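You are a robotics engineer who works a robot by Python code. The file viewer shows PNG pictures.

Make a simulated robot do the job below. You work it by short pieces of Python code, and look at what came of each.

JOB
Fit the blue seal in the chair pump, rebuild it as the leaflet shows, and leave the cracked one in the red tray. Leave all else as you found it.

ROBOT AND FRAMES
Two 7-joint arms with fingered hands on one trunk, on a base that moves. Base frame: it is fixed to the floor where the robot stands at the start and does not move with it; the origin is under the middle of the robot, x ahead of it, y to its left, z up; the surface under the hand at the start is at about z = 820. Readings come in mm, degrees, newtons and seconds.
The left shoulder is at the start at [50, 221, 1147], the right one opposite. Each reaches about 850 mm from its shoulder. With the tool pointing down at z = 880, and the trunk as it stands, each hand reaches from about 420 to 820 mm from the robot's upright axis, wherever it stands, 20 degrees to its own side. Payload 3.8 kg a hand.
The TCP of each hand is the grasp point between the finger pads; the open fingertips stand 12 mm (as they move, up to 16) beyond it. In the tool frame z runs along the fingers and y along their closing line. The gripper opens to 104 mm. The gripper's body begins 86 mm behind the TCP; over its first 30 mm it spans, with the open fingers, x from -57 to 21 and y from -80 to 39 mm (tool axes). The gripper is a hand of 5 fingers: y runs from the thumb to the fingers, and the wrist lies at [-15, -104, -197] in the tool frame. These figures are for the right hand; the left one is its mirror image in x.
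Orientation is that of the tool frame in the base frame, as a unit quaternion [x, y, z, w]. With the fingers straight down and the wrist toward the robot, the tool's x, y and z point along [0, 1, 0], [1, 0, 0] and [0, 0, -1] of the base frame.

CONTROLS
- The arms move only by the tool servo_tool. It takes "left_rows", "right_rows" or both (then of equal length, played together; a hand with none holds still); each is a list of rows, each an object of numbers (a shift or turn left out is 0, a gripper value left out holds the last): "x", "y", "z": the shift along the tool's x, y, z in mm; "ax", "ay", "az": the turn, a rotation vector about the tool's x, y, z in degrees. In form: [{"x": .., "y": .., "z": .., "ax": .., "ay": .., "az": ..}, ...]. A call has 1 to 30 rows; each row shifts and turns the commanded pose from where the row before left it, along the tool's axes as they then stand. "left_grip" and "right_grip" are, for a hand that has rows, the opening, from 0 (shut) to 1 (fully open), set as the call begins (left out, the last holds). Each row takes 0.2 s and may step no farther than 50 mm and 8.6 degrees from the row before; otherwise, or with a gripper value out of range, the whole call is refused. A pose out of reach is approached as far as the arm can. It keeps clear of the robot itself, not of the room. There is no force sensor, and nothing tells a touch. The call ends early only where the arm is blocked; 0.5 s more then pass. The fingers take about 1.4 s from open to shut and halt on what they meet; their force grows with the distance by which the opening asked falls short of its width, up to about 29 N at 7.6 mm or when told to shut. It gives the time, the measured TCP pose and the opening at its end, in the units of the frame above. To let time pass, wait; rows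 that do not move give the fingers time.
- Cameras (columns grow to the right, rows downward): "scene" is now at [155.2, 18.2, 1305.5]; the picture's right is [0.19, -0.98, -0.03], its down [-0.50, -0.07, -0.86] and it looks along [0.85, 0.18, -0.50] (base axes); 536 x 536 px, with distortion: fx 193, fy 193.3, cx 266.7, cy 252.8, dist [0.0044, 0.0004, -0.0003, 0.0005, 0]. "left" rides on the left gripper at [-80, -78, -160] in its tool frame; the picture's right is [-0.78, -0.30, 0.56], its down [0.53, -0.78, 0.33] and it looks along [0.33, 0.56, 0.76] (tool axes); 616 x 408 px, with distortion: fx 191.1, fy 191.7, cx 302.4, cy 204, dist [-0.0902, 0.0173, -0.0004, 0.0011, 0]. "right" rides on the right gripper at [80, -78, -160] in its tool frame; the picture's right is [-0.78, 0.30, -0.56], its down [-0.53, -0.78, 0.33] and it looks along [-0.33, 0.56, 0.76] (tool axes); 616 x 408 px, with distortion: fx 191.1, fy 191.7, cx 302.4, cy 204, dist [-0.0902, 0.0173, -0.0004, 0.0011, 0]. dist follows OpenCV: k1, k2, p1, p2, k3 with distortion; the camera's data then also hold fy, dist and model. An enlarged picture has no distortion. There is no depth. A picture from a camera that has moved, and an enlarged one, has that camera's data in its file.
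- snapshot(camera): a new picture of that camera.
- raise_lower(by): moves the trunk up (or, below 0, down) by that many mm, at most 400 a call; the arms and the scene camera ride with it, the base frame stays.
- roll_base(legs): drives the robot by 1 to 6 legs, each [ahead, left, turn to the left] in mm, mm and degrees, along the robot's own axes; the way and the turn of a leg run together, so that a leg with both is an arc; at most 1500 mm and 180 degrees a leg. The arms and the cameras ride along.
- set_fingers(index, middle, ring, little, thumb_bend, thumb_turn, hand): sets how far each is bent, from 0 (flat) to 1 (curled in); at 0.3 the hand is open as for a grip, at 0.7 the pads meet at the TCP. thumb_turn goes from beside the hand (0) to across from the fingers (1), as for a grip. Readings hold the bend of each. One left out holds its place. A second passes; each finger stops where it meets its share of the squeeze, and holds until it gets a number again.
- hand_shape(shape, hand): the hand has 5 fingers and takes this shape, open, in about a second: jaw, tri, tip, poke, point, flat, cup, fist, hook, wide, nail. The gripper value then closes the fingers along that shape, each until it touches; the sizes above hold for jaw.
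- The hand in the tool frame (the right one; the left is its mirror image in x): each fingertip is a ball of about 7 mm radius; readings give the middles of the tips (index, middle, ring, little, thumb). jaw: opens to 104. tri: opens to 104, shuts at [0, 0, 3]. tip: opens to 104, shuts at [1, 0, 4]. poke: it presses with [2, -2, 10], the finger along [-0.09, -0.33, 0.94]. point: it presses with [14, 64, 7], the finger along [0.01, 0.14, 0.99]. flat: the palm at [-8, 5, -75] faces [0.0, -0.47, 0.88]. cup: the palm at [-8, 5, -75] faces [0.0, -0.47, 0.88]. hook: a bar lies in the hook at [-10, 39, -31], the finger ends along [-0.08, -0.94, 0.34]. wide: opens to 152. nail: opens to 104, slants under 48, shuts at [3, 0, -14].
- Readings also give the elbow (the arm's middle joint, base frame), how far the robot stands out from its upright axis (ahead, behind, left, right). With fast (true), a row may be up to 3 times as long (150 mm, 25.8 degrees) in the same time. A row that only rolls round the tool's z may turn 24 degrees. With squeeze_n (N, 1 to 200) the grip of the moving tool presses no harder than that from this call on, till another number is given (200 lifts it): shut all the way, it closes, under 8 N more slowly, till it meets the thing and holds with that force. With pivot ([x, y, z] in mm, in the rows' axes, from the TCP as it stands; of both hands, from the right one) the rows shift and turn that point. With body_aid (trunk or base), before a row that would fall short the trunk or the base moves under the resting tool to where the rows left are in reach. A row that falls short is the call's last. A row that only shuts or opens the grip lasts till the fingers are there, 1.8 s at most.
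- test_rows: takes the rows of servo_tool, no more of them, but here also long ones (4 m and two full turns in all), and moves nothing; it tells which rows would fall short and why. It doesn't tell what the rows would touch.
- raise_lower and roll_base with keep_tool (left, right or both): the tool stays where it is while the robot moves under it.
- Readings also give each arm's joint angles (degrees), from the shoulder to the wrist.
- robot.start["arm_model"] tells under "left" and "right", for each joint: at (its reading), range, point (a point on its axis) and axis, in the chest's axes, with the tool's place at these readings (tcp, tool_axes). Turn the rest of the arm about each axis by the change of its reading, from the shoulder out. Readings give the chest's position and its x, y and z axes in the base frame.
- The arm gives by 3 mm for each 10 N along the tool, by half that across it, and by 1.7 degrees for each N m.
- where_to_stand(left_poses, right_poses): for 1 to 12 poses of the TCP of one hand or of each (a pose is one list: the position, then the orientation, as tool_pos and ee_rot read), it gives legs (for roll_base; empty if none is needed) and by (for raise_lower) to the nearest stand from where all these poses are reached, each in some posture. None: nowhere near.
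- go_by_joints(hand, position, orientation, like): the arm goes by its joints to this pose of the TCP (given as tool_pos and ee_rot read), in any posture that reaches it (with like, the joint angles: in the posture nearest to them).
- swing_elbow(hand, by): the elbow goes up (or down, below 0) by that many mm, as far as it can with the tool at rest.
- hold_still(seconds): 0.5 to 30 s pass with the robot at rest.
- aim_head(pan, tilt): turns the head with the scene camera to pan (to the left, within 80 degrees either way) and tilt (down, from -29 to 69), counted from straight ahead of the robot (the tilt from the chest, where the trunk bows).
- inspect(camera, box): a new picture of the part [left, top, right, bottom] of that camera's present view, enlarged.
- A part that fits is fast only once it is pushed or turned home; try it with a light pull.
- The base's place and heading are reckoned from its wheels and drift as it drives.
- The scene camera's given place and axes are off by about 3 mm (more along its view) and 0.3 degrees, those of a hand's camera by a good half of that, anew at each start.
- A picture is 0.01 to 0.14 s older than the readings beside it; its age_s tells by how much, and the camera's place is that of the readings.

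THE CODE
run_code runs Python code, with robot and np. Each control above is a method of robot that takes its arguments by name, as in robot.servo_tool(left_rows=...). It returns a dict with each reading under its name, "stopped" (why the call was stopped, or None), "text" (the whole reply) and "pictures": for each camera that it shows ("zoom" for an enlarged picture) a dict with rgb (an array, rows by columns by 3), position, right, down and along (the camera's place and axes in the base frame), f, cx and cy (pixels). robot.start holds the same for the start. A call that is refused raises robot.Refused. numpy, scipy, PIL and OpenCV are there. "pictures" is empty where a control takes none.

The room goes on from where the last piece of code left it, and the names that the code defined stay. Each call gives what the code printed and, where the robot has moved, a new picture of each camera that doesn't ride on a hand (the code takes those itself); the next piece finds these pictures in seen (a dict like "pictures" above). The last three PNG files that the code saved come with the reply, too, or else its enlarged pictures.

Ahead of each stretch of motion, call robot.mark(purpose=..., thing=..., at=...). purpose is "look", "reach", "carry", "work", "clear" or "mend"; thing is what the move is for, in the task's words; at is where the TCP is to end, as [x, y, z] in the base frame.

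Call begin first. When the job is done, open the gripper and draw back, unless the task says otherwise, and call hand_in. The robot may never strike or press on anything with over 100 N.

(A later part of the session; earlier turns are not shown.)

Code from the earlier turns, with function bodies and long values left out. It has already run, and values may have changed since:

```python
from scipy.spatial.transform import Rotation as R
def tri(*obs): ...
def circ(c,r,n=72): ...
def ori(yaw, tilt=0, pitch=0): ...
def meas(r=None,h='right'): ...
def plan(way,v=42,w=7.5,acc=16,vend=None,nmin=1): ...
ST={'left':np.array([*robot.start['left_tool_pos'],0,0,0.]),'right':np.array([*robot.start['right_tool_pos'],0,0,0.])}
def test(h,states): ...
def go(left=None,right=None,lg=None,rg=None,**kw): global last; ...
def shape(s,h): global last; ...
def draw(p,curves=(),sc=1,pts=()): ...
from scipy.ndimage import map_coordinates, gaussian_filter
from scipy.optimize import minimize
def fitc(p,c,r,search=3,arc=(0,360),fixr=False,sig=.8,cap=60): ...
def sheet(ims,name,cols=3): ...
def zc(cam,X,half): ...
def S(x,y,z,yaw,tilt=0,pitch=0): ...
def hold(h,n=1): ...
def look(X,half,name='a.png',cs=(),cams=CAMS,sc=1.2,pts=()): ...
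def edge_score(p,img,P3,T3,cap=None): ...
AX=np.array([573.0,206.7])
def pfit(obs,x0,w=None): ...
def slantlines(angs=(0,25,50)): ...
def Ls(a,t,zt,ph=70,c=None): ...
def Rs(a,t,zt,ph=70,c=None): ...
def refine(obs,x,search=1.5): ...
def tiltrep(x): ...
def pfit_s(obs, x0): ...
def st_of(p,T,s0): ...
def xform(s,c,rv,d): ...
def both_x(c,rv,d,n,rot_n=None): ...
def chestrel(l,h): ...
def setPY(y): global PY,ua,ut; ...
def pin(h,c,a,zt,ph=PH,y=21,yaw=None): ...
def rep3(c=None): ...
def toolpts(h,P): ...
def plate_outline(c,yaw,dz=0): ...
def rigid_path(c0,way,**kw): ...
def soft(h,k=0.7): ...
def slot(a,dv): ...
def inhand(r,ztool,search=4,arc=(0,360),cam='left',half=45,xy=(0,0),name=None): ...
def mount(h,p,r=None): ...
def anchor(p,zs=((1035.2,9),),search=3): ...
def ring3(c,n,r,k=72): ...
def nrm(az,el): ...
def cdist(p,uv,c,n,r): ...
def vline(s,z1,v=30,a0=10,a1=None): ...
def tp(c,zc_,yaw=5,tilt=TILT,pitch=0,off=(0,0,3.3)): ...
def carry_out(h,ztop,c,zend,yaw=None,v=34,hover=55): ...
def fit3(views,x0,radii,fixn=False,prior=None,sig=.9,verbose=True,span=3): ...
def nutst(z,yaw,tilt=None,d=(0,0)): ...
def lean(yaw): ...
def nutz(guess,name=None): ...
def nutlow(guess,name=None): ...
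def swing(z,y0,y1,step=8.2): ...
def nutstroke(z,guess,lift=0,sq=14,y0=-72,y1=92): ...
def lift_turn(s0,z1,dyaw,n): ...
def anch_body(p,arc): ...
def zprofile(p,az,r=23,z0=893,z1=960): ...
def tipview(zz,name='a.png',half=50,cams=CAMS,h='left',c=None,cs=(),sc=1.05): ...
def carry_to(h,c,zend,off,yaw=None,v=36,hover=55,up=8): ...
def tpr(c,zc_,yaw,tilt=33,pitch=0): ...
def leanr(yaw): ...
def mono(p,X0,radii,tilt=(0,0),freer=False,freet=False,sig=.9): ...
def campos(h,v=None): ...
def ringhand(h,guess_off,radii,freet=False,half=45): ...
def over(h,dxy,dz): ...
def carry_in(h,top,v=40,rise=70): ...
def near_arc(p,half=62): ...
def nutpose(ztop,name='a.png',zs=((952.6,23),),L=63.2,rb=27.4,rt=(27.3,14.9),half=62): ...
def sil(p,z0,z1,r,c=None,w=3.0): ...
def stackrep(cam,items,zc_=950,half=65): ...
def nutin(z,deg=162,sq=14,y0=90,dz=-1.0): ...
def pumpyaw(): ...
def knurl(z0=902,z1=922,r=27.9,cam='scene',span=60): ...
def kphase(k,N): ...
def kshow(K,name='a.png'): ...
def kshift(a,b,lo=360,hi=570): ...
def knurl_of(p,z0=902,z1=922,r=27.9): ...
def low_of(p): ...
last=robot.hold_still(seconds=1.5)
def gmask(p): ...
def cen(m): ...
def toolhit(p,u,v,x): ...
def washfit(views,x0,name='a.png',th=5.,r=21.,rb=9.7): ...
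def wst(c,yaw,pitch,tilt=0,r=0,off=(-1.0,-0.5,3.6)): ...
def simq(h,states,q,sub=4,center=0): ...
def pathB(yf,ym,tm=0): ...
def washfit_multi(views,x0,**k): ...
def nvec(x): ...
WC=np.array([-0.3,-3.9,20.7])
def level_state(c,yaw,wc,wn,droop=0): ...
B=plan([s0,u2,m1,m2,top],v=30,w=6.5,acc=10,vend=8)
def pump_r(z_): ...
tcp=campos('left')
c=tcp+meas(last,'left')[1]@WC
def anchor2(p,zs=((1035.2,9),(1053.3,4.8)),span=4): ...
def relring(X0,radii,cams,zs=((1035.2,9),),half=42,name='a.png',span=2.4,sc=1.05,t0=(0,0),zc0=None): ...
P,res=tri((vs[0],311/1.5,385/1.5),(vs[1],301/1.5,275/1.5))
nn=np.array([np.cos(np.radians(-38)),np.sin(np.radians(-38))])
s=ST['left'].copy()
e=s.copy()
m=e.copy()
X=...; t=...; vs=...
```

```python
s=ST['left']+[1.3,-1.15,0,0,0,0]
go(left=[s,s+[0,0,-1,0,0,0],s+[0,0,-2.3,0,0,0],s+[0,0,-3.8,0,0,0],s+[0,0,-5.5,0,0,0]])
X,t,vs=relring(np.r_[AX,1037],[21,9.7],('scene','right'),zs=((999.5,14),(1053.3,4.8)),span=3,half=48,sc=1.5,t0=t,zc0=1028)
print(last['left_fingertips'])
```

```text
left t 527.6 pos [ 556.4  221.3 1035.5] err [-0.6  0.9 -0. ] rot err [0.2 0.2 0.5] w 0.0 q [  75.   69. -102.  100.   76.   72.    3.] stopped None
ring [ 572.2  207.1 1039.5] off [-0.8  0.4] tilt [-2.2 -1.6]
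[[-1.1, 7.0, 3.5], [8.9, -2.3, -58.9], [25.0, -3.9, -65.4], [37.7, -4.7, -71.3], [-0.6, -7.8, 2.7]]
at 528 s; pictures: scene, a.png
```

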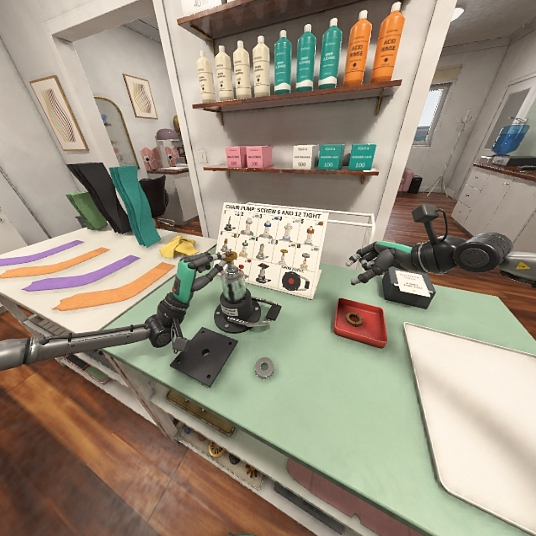

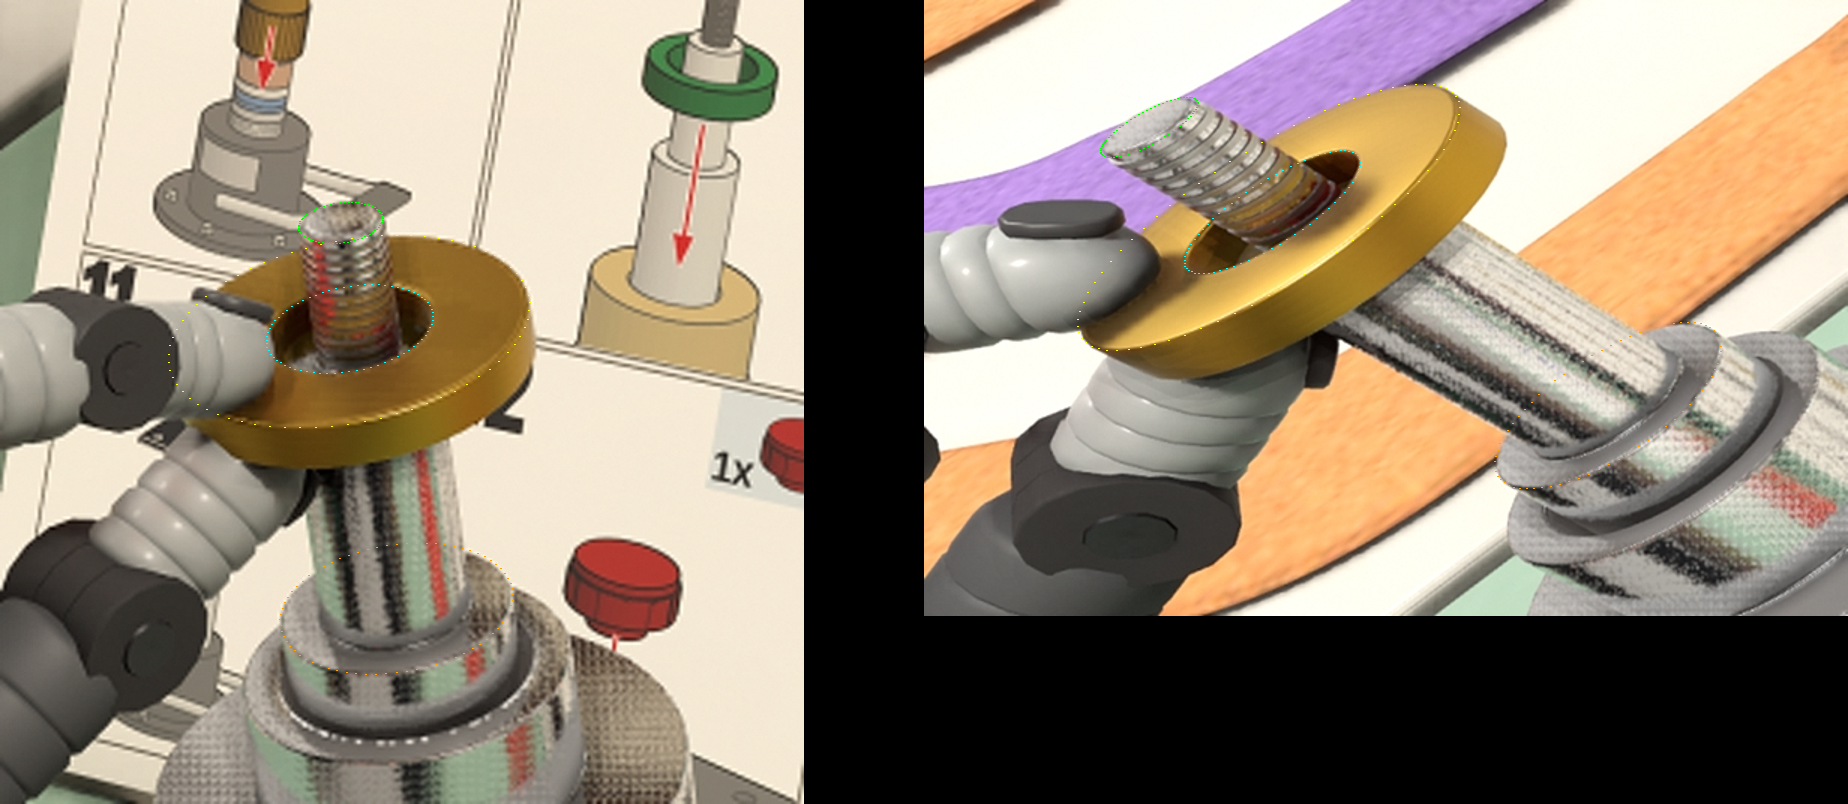

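```python
robot.mark(purpose='mend',thing='brass washer (part 9)',at=[557,220,1030])
def about(s,off,dpitch=0,d=(0,0,0)):
    c=s[:3]+ori(*s[3:])@off;e=s.copy();e[5]+=dpitch;e[:3]=c+np.array(d,float)-ori(*e[3:])@off;return e
s=ST['left'].copy()
a=about(s,WC,2.5,(0.3,-0.15,0.8));b=about(s,WC,5,(0.85,-0.4,0.8))
go(left=[a,b,b+[0,0,-1.5,0,0,0],b+[0,0,-3.3,0,0,0]])
X,t,vs=relring(np.r_[AX,1035],[21,9.7],('scene','right'),zs=((999.5,14),(1053.3,4.8)),span=4,half=48,sc=1.5,t0=(1,2),zc0=1028)
print(last['left_fingertips'])
```

```text
left t 528.7 pos [ 557.5  220.5 1033.7] err [-0.6  0.5 -1.2] rot err [0.1 0.2 0.5] w 0.0 q [  77.   72. -102.  103.   75.   66.    4.] stopped None
ring [ 573.3  206.1 1035.4] off [ 0.3 -0.6] tilt [1.5 5.6]
[[-1.1, 7.0, 3.5], [8.9, -2.3, -58.9], [25.0, -3.9, -65.4], [37.7, -4.7, -71.3], [-0.6, -7.8, 2.7]]
at 529 s; pictures: scene, a.png
```

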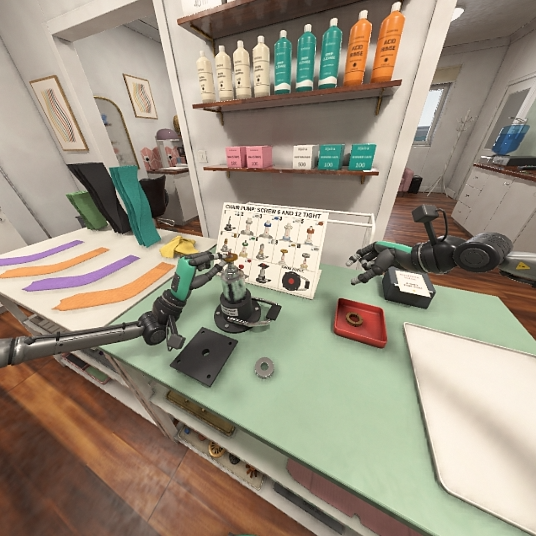

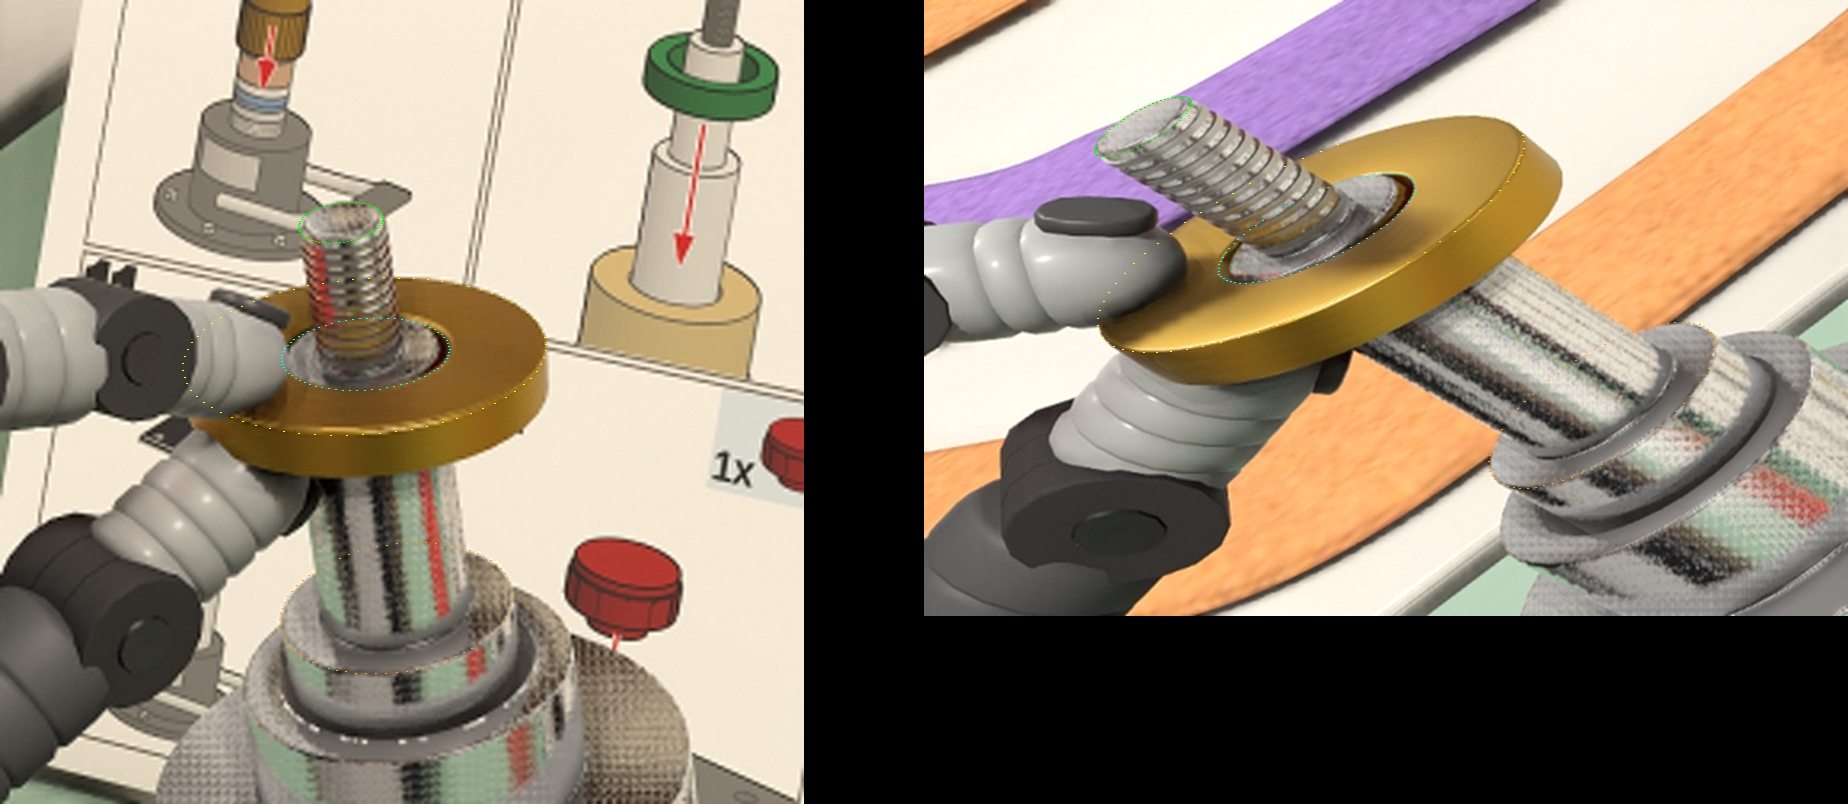

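```python
robot.mark(purpose='carry',thing='brass washer (part 9)',at=[557.8,220.2,1023])
s=ST['left'].copy();s[:2]-=0.3*nn
go(left=vline(s,s[2]-11.5,v=4,a0=3,a1=2))
robot.mark(purpose='clear',thing='brass washer (part 9)',at=[530,242,1026])
s=ST['left'].copy()
go(left=[s,s+[*(-1.5*nn),0,0,0,0]]+plan([s+[*(-1.5*nn),0,0,0,0],s+[*(-34*nn),3,0,0,0]],v=9,acc=3,vend=8),lg=0.13)
X,t,vs=relring(np.r_[AX,1005.2],[21,9.7],('scene','right'),span=3,half=48,sc=1.5)
```

```text
left t 530.2 pos [ 558.   221.8 1022.1] err [ 0.1  1.6 -1.3] rot err [0.1 0.1 0.2] w 0.6 q [  75.   70. -102.  101.   75.   68.    4.] stopped None
left t 533.1 pos [ 529.8  240.3 1025.6] err [-1.3 -0.8 -0.8] rot err [0.1 0.1 0.3] w 12.1 q [  74.   77. -102.  105.   73.   69.    5.] stopped None
ring [ 573.1  206.5 1005.2] off [ 0.1 -0.2] tilt [0.1 0.1]
at 533 s; pictures: scene, a.png
```

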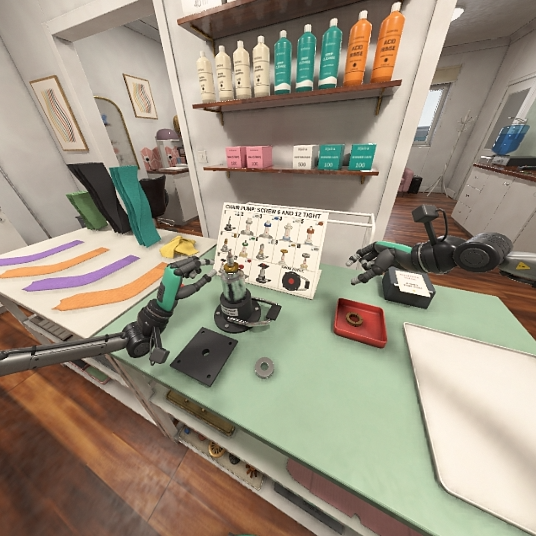

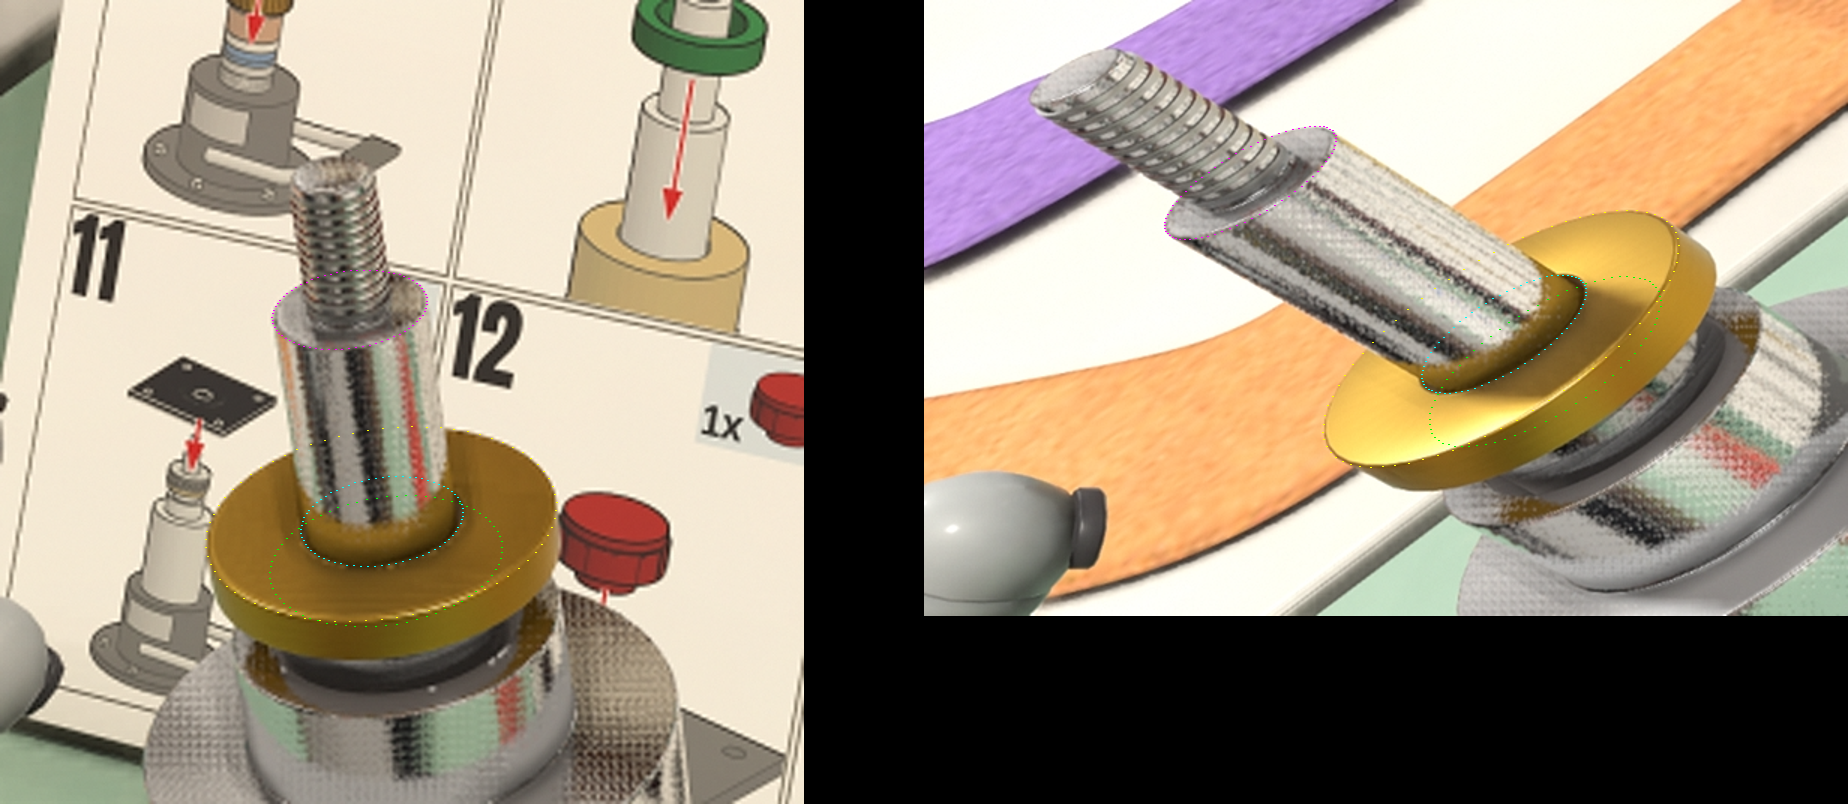

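```python
ST['left'][:3]+=[-0.3,0.4,-0.9]
v=zc('scene',[416,86.7,825],40);bc,_,_=fitc(v,[416,86.7,828.7],22.95,search=4,fixr=True);print(bc)
s0=ST['left'].copy()
for ym,pm,xm in [(-27,-45,(490,235,1010)),(-32,-45,(490,235,1010)),(-22,-45,(490,235,1010)),(-35,-45,(485,215,1000)),(-42,-45,(485,200,1000)),(-48,-45,(475,180,990))]:
    m1=S(*xm,ym,-2,pm);m2=S(445,135,945,-20,0,-6)
    P=plan([s0,m1,m2],v=36,w=7.5,acc=12)
    Q,err=simq('left',[s0]+P,np.array(last['left_joint angles']));print(ym,xm,'err %.1f'%err,len(P),np.abs(np.diff(Q,axis=0)).max(0).round(),Q[-1].round())
```

```text
[416.8  86.6 828.7]
-27 (490, 235, 1010) err 16.0 15 [51. 19. 51.  5. 40. 10. 36.] [-14. 144.   4. 136. 161.  13. -25.]
-32 (490, 235, 1010) err 16.0 15 [51. 19. 51.  5. 43. 11. 40.] [-14. 144.   4. 136. 161.  13. -25.]
-22 (490, 235, 1010) err 16.0 15 [58. 20. 58.  6. 33.  9. 29.] [-14. 144.   4. 136. 161.  13. -25.]
-35 (485, 215, 1000) err 16.0 15 [61. 19. 61.  5. 48. 10. 45.] [-14. 144.   4. 136. 161.  13. -25.]
-42 (485, 200, 1000) err 0.0 15 [15.  6. 18.  4. 14. 14. 16.] [ 68.  67. -62. 137.  50. -69.  51.]
-48 (475, 180, 990) err 0.0 16 [58. 24. 60.  4. 85. 15. 89.] [-18. 144.  19. 137.  45. -26.  99.]
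at 533 s; pictures: 1585_zoom.png
```

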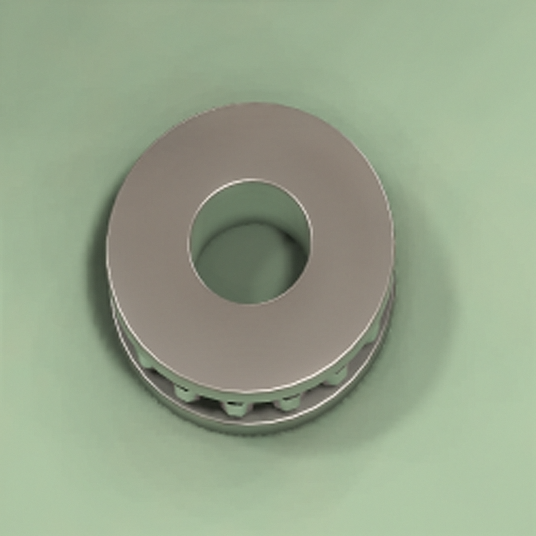

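```python
for way in ([(510,245,1015,-30,-2,-52),(490,215,985,-36,0,-16),(445,135,935,-22,0,-2)],
            [(505,240,1015,-36,-2,-52),(485,205,985,-38,0,-20),(445,135,935,-22,0,-2)],
            [(505,230,1015,-40,-2,-55),(480,190,985,-40,0,-24),(445,135,935,-22,0,-2)]):
    P=plan([s0]+[S(*w) for w in way],v=36,w=7.5,acc=12)
    for cen in (0,0.3):
        Q,err=simq('left',[s0]+P,np.array(last['left_joint angles']),center=cen);print(way[0],'err %.1f'%err,len(P),np.abs(np.diff(Q,axis=0)).max(0).round(),Q[-1].round())
    print(test('left',P))
```

```text
(510, 245, 1015, -30, -2, -52) err 16.1 16 [55. 12. 55.  5. 32. 11. 29.] [-16. 144.   5. 133. 161.   8. -26.]
(510, 245, 1015, -30, -2, -52) err 0.0 16 [32. 10. 31.  5. 16. 17. 22.] [-34. 126.  36. 134.  61. -41.  69.]
every row is in reach
(505, 240, 1015, -36, -2, -52) err 0.0 16 [49. 11. 49.  4. 29. 10. 32.] [-20. 144.  20. 134.  56. -25.  86.]
(505, 240, 1015, -36, -2, -52) err 0.0 16 [24.  9. 25.  4. 12. 19. 17.] [-34. 126.  36. 134.  61. -41.  69.]
every row is in reach
(505, 230, 1015, -40, -2, -55) err 0.0 16 [48. 18. 50.  4. 61. 10. 65.] [-20. 144.  20. 134.  56. -25.  86.]
(505, 230, 1015, -40, -2, -55) err 0.0 16 [26.  9. 27.  4. 17. 14. 19.] [-34. 126.  36. 134.  61. -41.  69.]
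every row is in reach
at 533 s; pictures: scene
```

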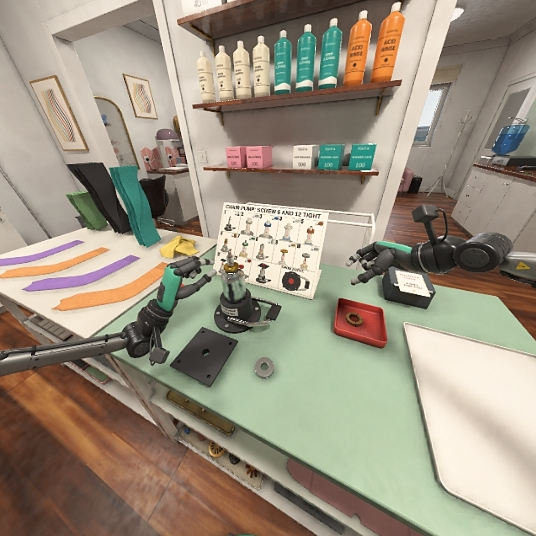

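```python
g=S(bc[0]+2.2,bc[1]-0.8,843,-12,0)
robot.mark(purpose='reach',thing='bearing (part 10)',at=[float(g[0]),float(g[1]),831.5])
P=plan([s0,S(512,242,1015,-34,-2,-52),S(492,212,985,-36,0,-18),S(438,118,920,-18,0,-1)],v=36,w=7.5,acc=12)
go(left=P,lg=0.6)
e=(meas(last,'left')[0]+campos('left'))/2-ST['left'][:3];print(e)
shape('tri','left')
m=g.copy();m[2]+=35
go(left=plan([ST['left'],m,g],v=24,acc=10,vend=7),lg=0.6)
Xm,tcp=ringhand('left',bc-g[:3],[22.95,9.85])
V=tipview(830,half=50,c=Xm,cams=('scene','left'),cs=[circ(Xm,22.95)],sc=1.2)
```

```text
left t 537.5 pos [437.2 119.1 924.2] err [-0.8  1.1  4.2] rot err [ 0.2 -0.   0.3] w 64.1 q [-28. 141.  29. 135.  56. -36.  89.] stopped None
[-1.4  1.   4. ]
tri [[-8.9, 57.7, 3.2], [8.4, 54.7, 4.2], [25.0, -7.2, -55.4], [36.1, -9.2, -62.4], [0.6, -59.7, 1.6]] [0.32, 0.33, 0.95, 0.96, 0.34, 0.98] 94.7
left t 540.3 pos [419.8  87.1 841.8] err [ 0.8  1.3 -1.2] rot err [-0.1  0.1  0.2] w 61.2 q [-55. 143.  42. 132.  39. -53. 104.] stopped None
camTCP [420.2  85.5 842.8] cmd err [ 1.2 -0.3 -0.2] ring [416.8  88.1 829.8] ring-TCP [ -3.4   2.6 -13. ] tilt [0. 0.]
at 540 s; pictures: scene, a.png
```

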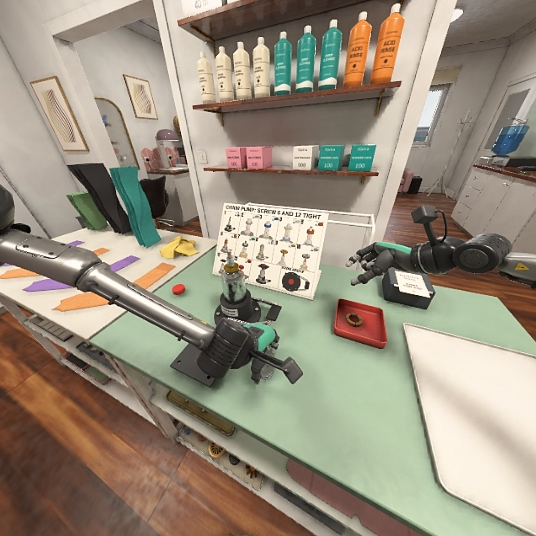

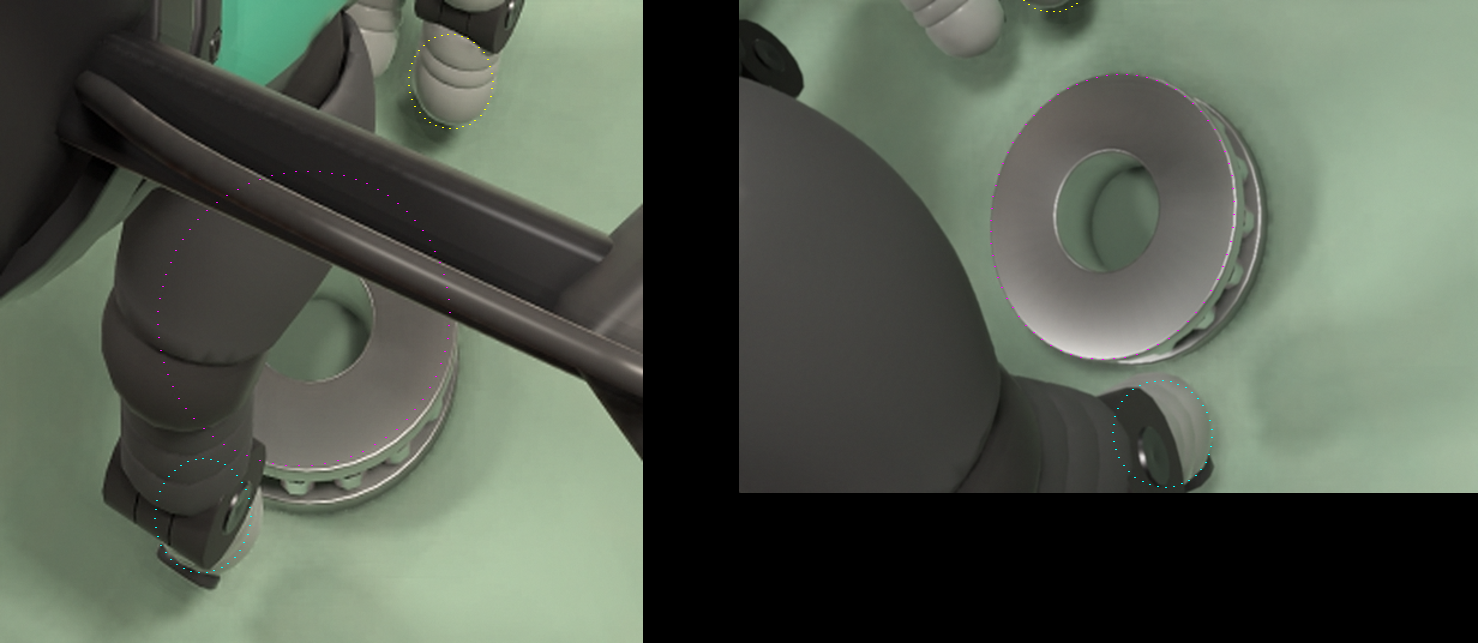

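```python
d=np.array([-0.8,1.2,-11.0,0,0,0]);s0=ST['left'].copy()
go(left=[s0+d*np.array([min(1,k*1.6),min(1,k*1.6),k,0,0,0]) for k in (.35,.7,.92,1)],lg=0.54)
Xm,tcp=ringhand('left',[-2.6,1.4,-2.4],[22.95,9.85])
if abs((Xm-tcp)[2]+2.2)<1.5:
    go(left=hold('left',4),lg=0,squeeze_n=8)
    Xm,tcp=ringhand('left',Xm-tcp,[22.95,9.85],freet=True)
off=Xm-tcp
V=tipview(825,half=42,c=Xm,cams=('scene','left'),cs=[circ(Xm,22.95)],sc=1.3)
top=S(AX[0]-off[0],AX[1]-off[1],1078,-12,0)
st=carry_in('left',top,rise=60);low=top.copy();low[2]=1018
print(test('left',st+vline(top,1018)))
Q,err=simq('left',[ST['left']]+st+[low],np.array(last['left_joint angles']),center=.1);print(err,Q[::3].round(),Q[-1].round())
```

```text
left t 541.3 pos [419.4  87.7 832. ] err [1.2 0.7 0. ] rot err [-0.1  0.1  0.2] w 55.5 q [-57. 143.  41. 132.  37. -53. 106.] stopped None
camTCP [417.4  86.8 832.3] cmd err [-0.8 -0.2  0.3] ring [416.1  89.  829.9] ring-TCP [-1.4  2.2 -2.4] tilt [0. 0.]
left t 543.2 pos [419.5  87.6 831.8] err [ 1.3  0.6 -0.2] rot err [-0.1  0.1  0.2] w 36.9 q [-57. 143.  41. 132.  37. -53. 106.] stopped None
camTCP [417.5  86.7 832. ] cmd err [-0.7 -0.3 -0. ] ring [418.5  89.3 830.4] ring-TCP [ 1.   2.5 -1.6] tilt [-0.7 -2.6]
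every row is in reach
5.569494857771083e-13 [[-57. 142.  43. 132.  38. -54. 103.]
 [-44. 136.  46. 135.  56. -53.  90.]
 [-32. 130.  49. 126.  81. -54.  65.]
 [-31. 129.  52. 108.  96. -56.  42.]
 [-35. 130.  51. 101.  98. -54.  35.]] [-38. 130.  47. 104.  91. -47.  41.]
at 543 s; pictures: scene, a.png
```

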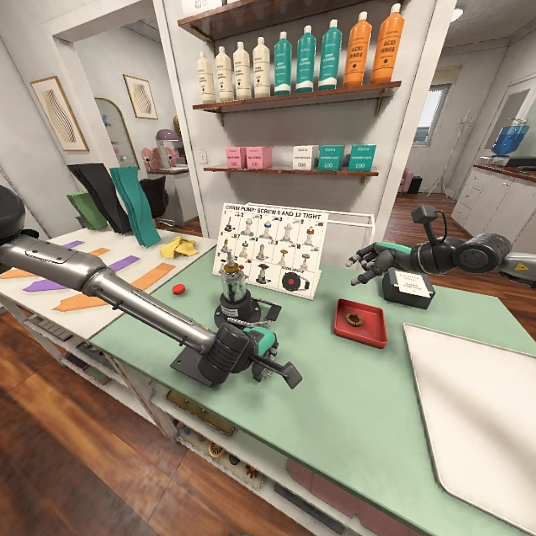

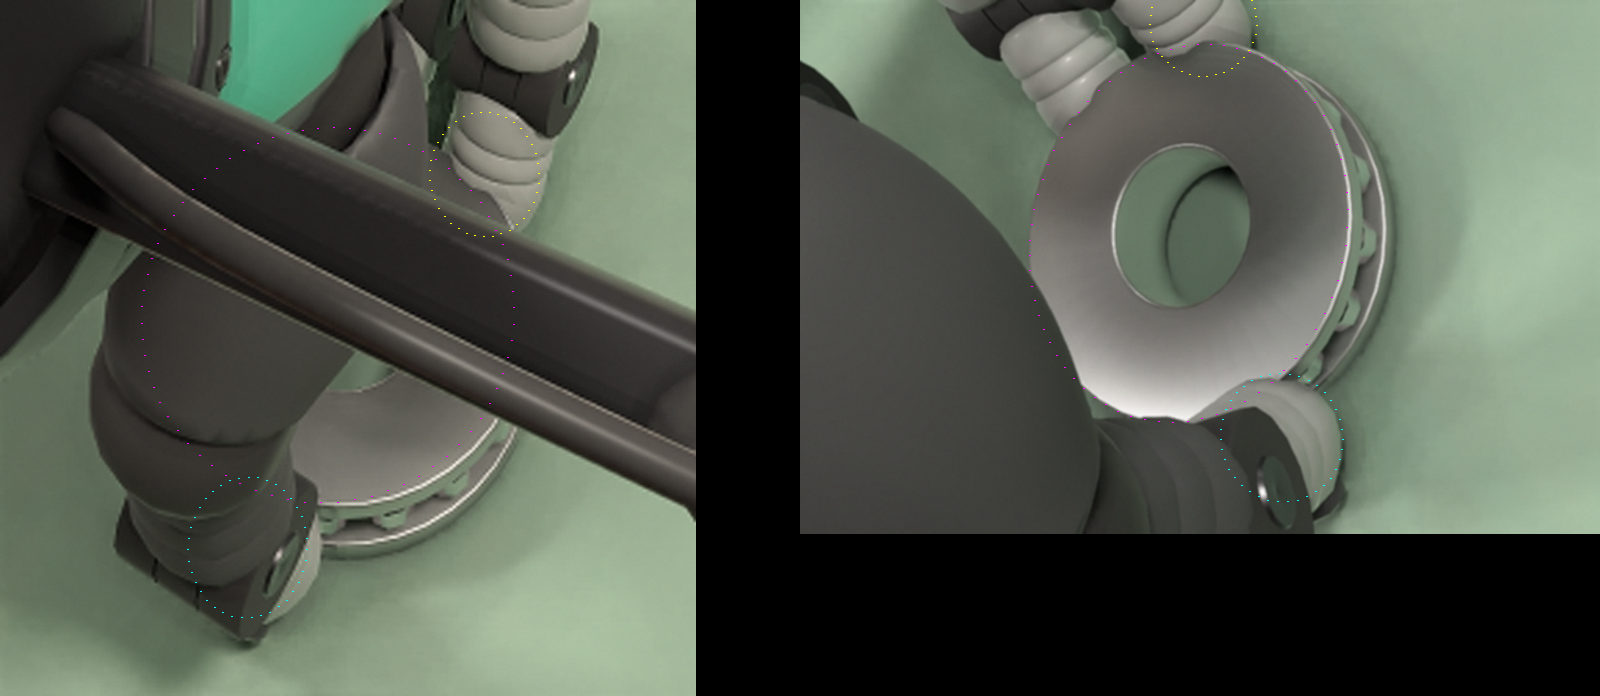

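```python
robot.mark(purpose='carry',thing='bearing (part 10)',at=[572,204.5,1018])
go(left=st)
Xm,tcp=ringhand('left',off,[22.95,9.85],freet=True)
X,t,vs=relring(Xm,[22.95,9.85],('scene','right'),span=4,half=48,sc=1.5,name='b.png')
assert np.linalg.norm(X[:2]-AX)<6
s=ST['left'].copy();e=s.copy();e[:2]+=AX-X[:2];e[2]-=X[2]-1049.5
m=e.copy();m[2]=s[2]-7
go(left=plan([s,m,e],v=8,acc=4,vend=3))
X,t,vs=relring(np.r_[AX,1049.5],[22.95,9.85],('scene','right'),zs=((1005.2,21),(1053.3,4.8)),span=3,half=50,sc=1.5,t0=t,zc0=1030)
```

```text
left t 546.2 pos [ 570.9  205.7 1078.6] err [-1.1  1.5  0.6] rot err [-0.2  0.1  0.2] w 36.9 q [-36. 129.  53. 101.  97. -55.  35.] stopped None
camTCP [ 569.3  204.7 1079. ] cmd err [-2.7  0.5  1. ] ring [ 570.   207.9 1077.4] ring-TCP [ 0.7  3.2 -1.5] tilt [-0.1 -1.4]
ring [ 569.8  205.9 1079.3] off [-3.2 -0.8] tilt [-0.9 -1.4]
left t 547.8 pos [ 574.5  206.4 1048.3] err [-0.7  1.5  0.1] rot err [-0.2  0.1  0.2] w 36.9 q [-38. 129.  51. 102.  94. -52.  37.] stopped None
ring [ 574.   206.3 1049.4] off [ 1.  -0.4] tilt [-0.2 -1.3]
at 548 s; pictures: scene, b.png, a.png
```

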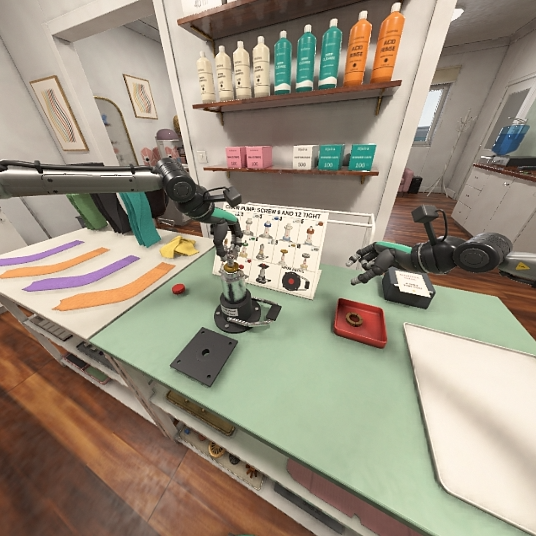

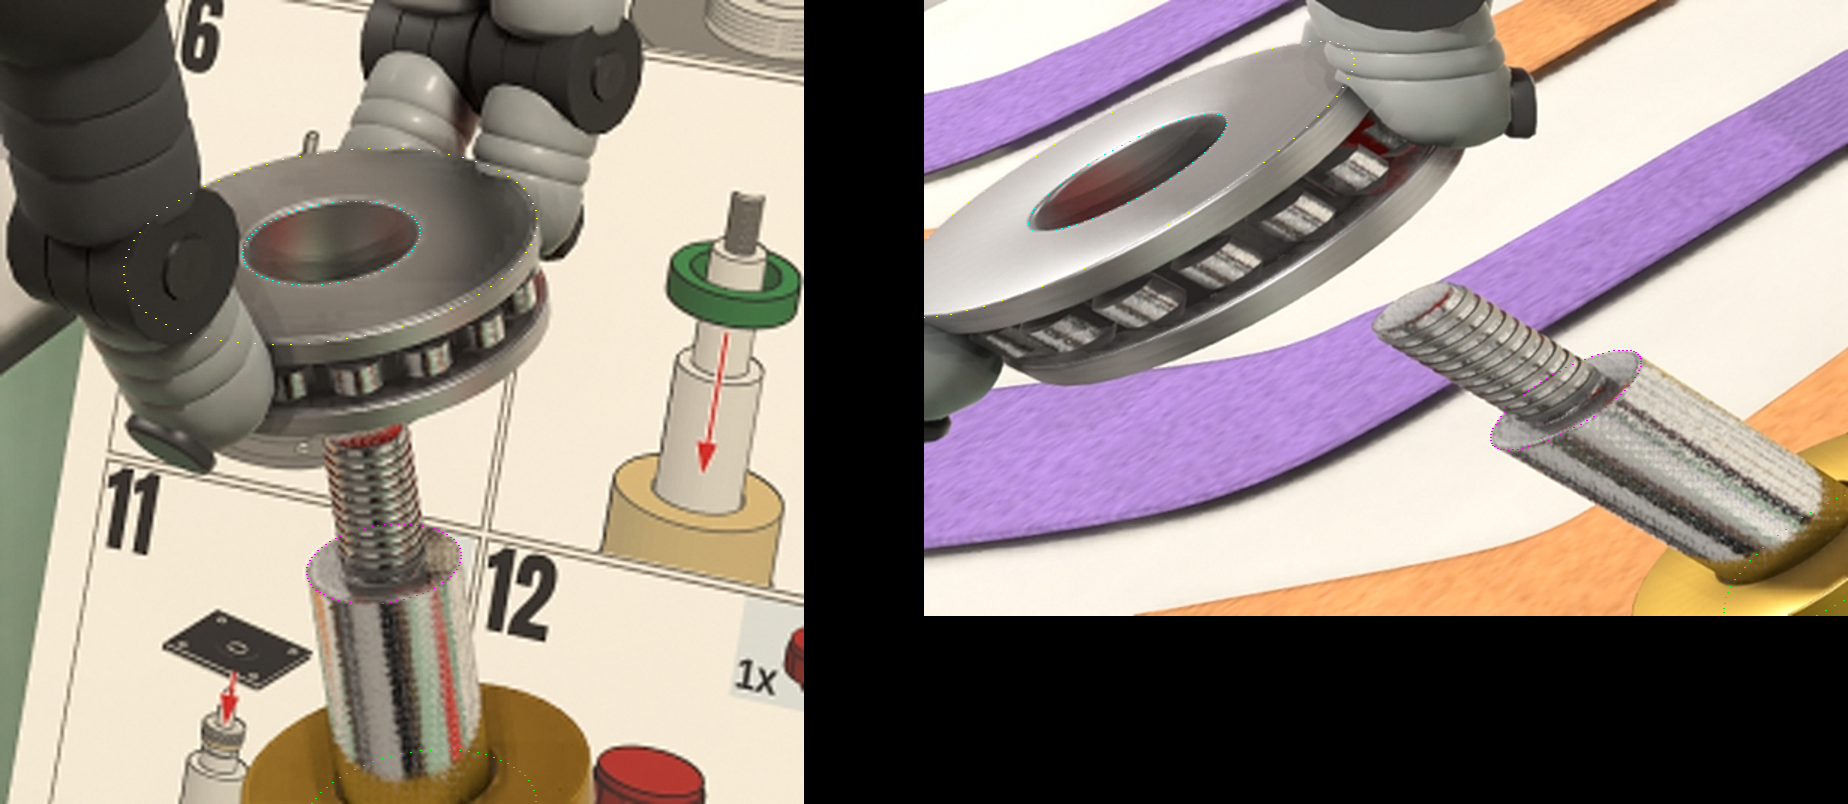

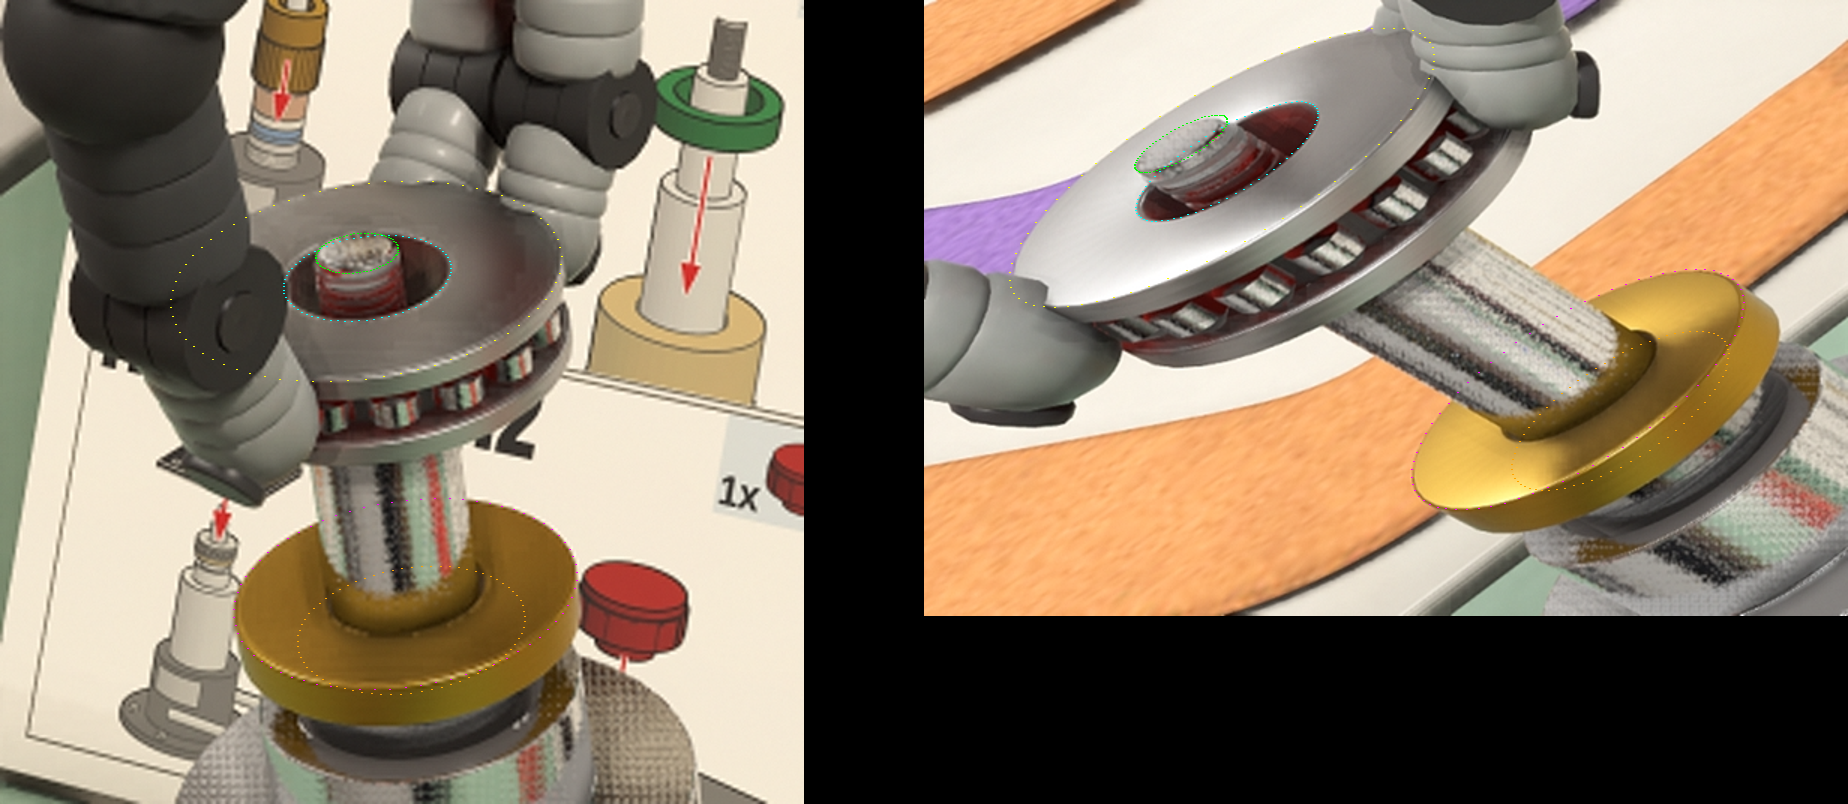

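```python
go(left=over('left',(-1.15,0.4),9))
X,t,vs=relring(np.r_[AX,1040.5],[22.95,9.85],('scene','right'),zs=((1005.2,21),(1053.3,4.8)),span=3,half=50,sc=1.5,t0=t,zc0=1030)
assert X[2]<1041.5 and np.abs(t).max()<3.5
go(left=vline(ST['left'],ST['left'][2]-(X[2]-1015.9)-0.5,v=7,a0=4,a1=2.5))
X,t,vs=relring(np.r_[AX,1016],[22.95,9.85],('scene','right'),span=3,half=48,sc=1.5,name='b.png')
```

```text
left t 549.2 pos [ 574.5  205.3 1040.3] err [ 0.4 -0.   1.1] rot err [-0.1  0.2  0.2] w 36.6 q [-38. 129.  51. 103.  93. -51.  38.] stopped None
ring [ 573.4  207.  1041.2] off [0.4 0.3] tilt [0.6 2. ]
left t 550.8 pos [ 574.5  206.1 1013.8] err [0.4 0.8 0.4] rot err [-0.  -0.2  0.3] w 37.0 q [-40. 129.  49. 104.  89. -48.  41.] stopped None
ring [ 573.2  207.2 1017.3] off [0.2 0.5] tilt [0.4 0.9]
at 551 s; pictures: scene, a.png, b.png
```

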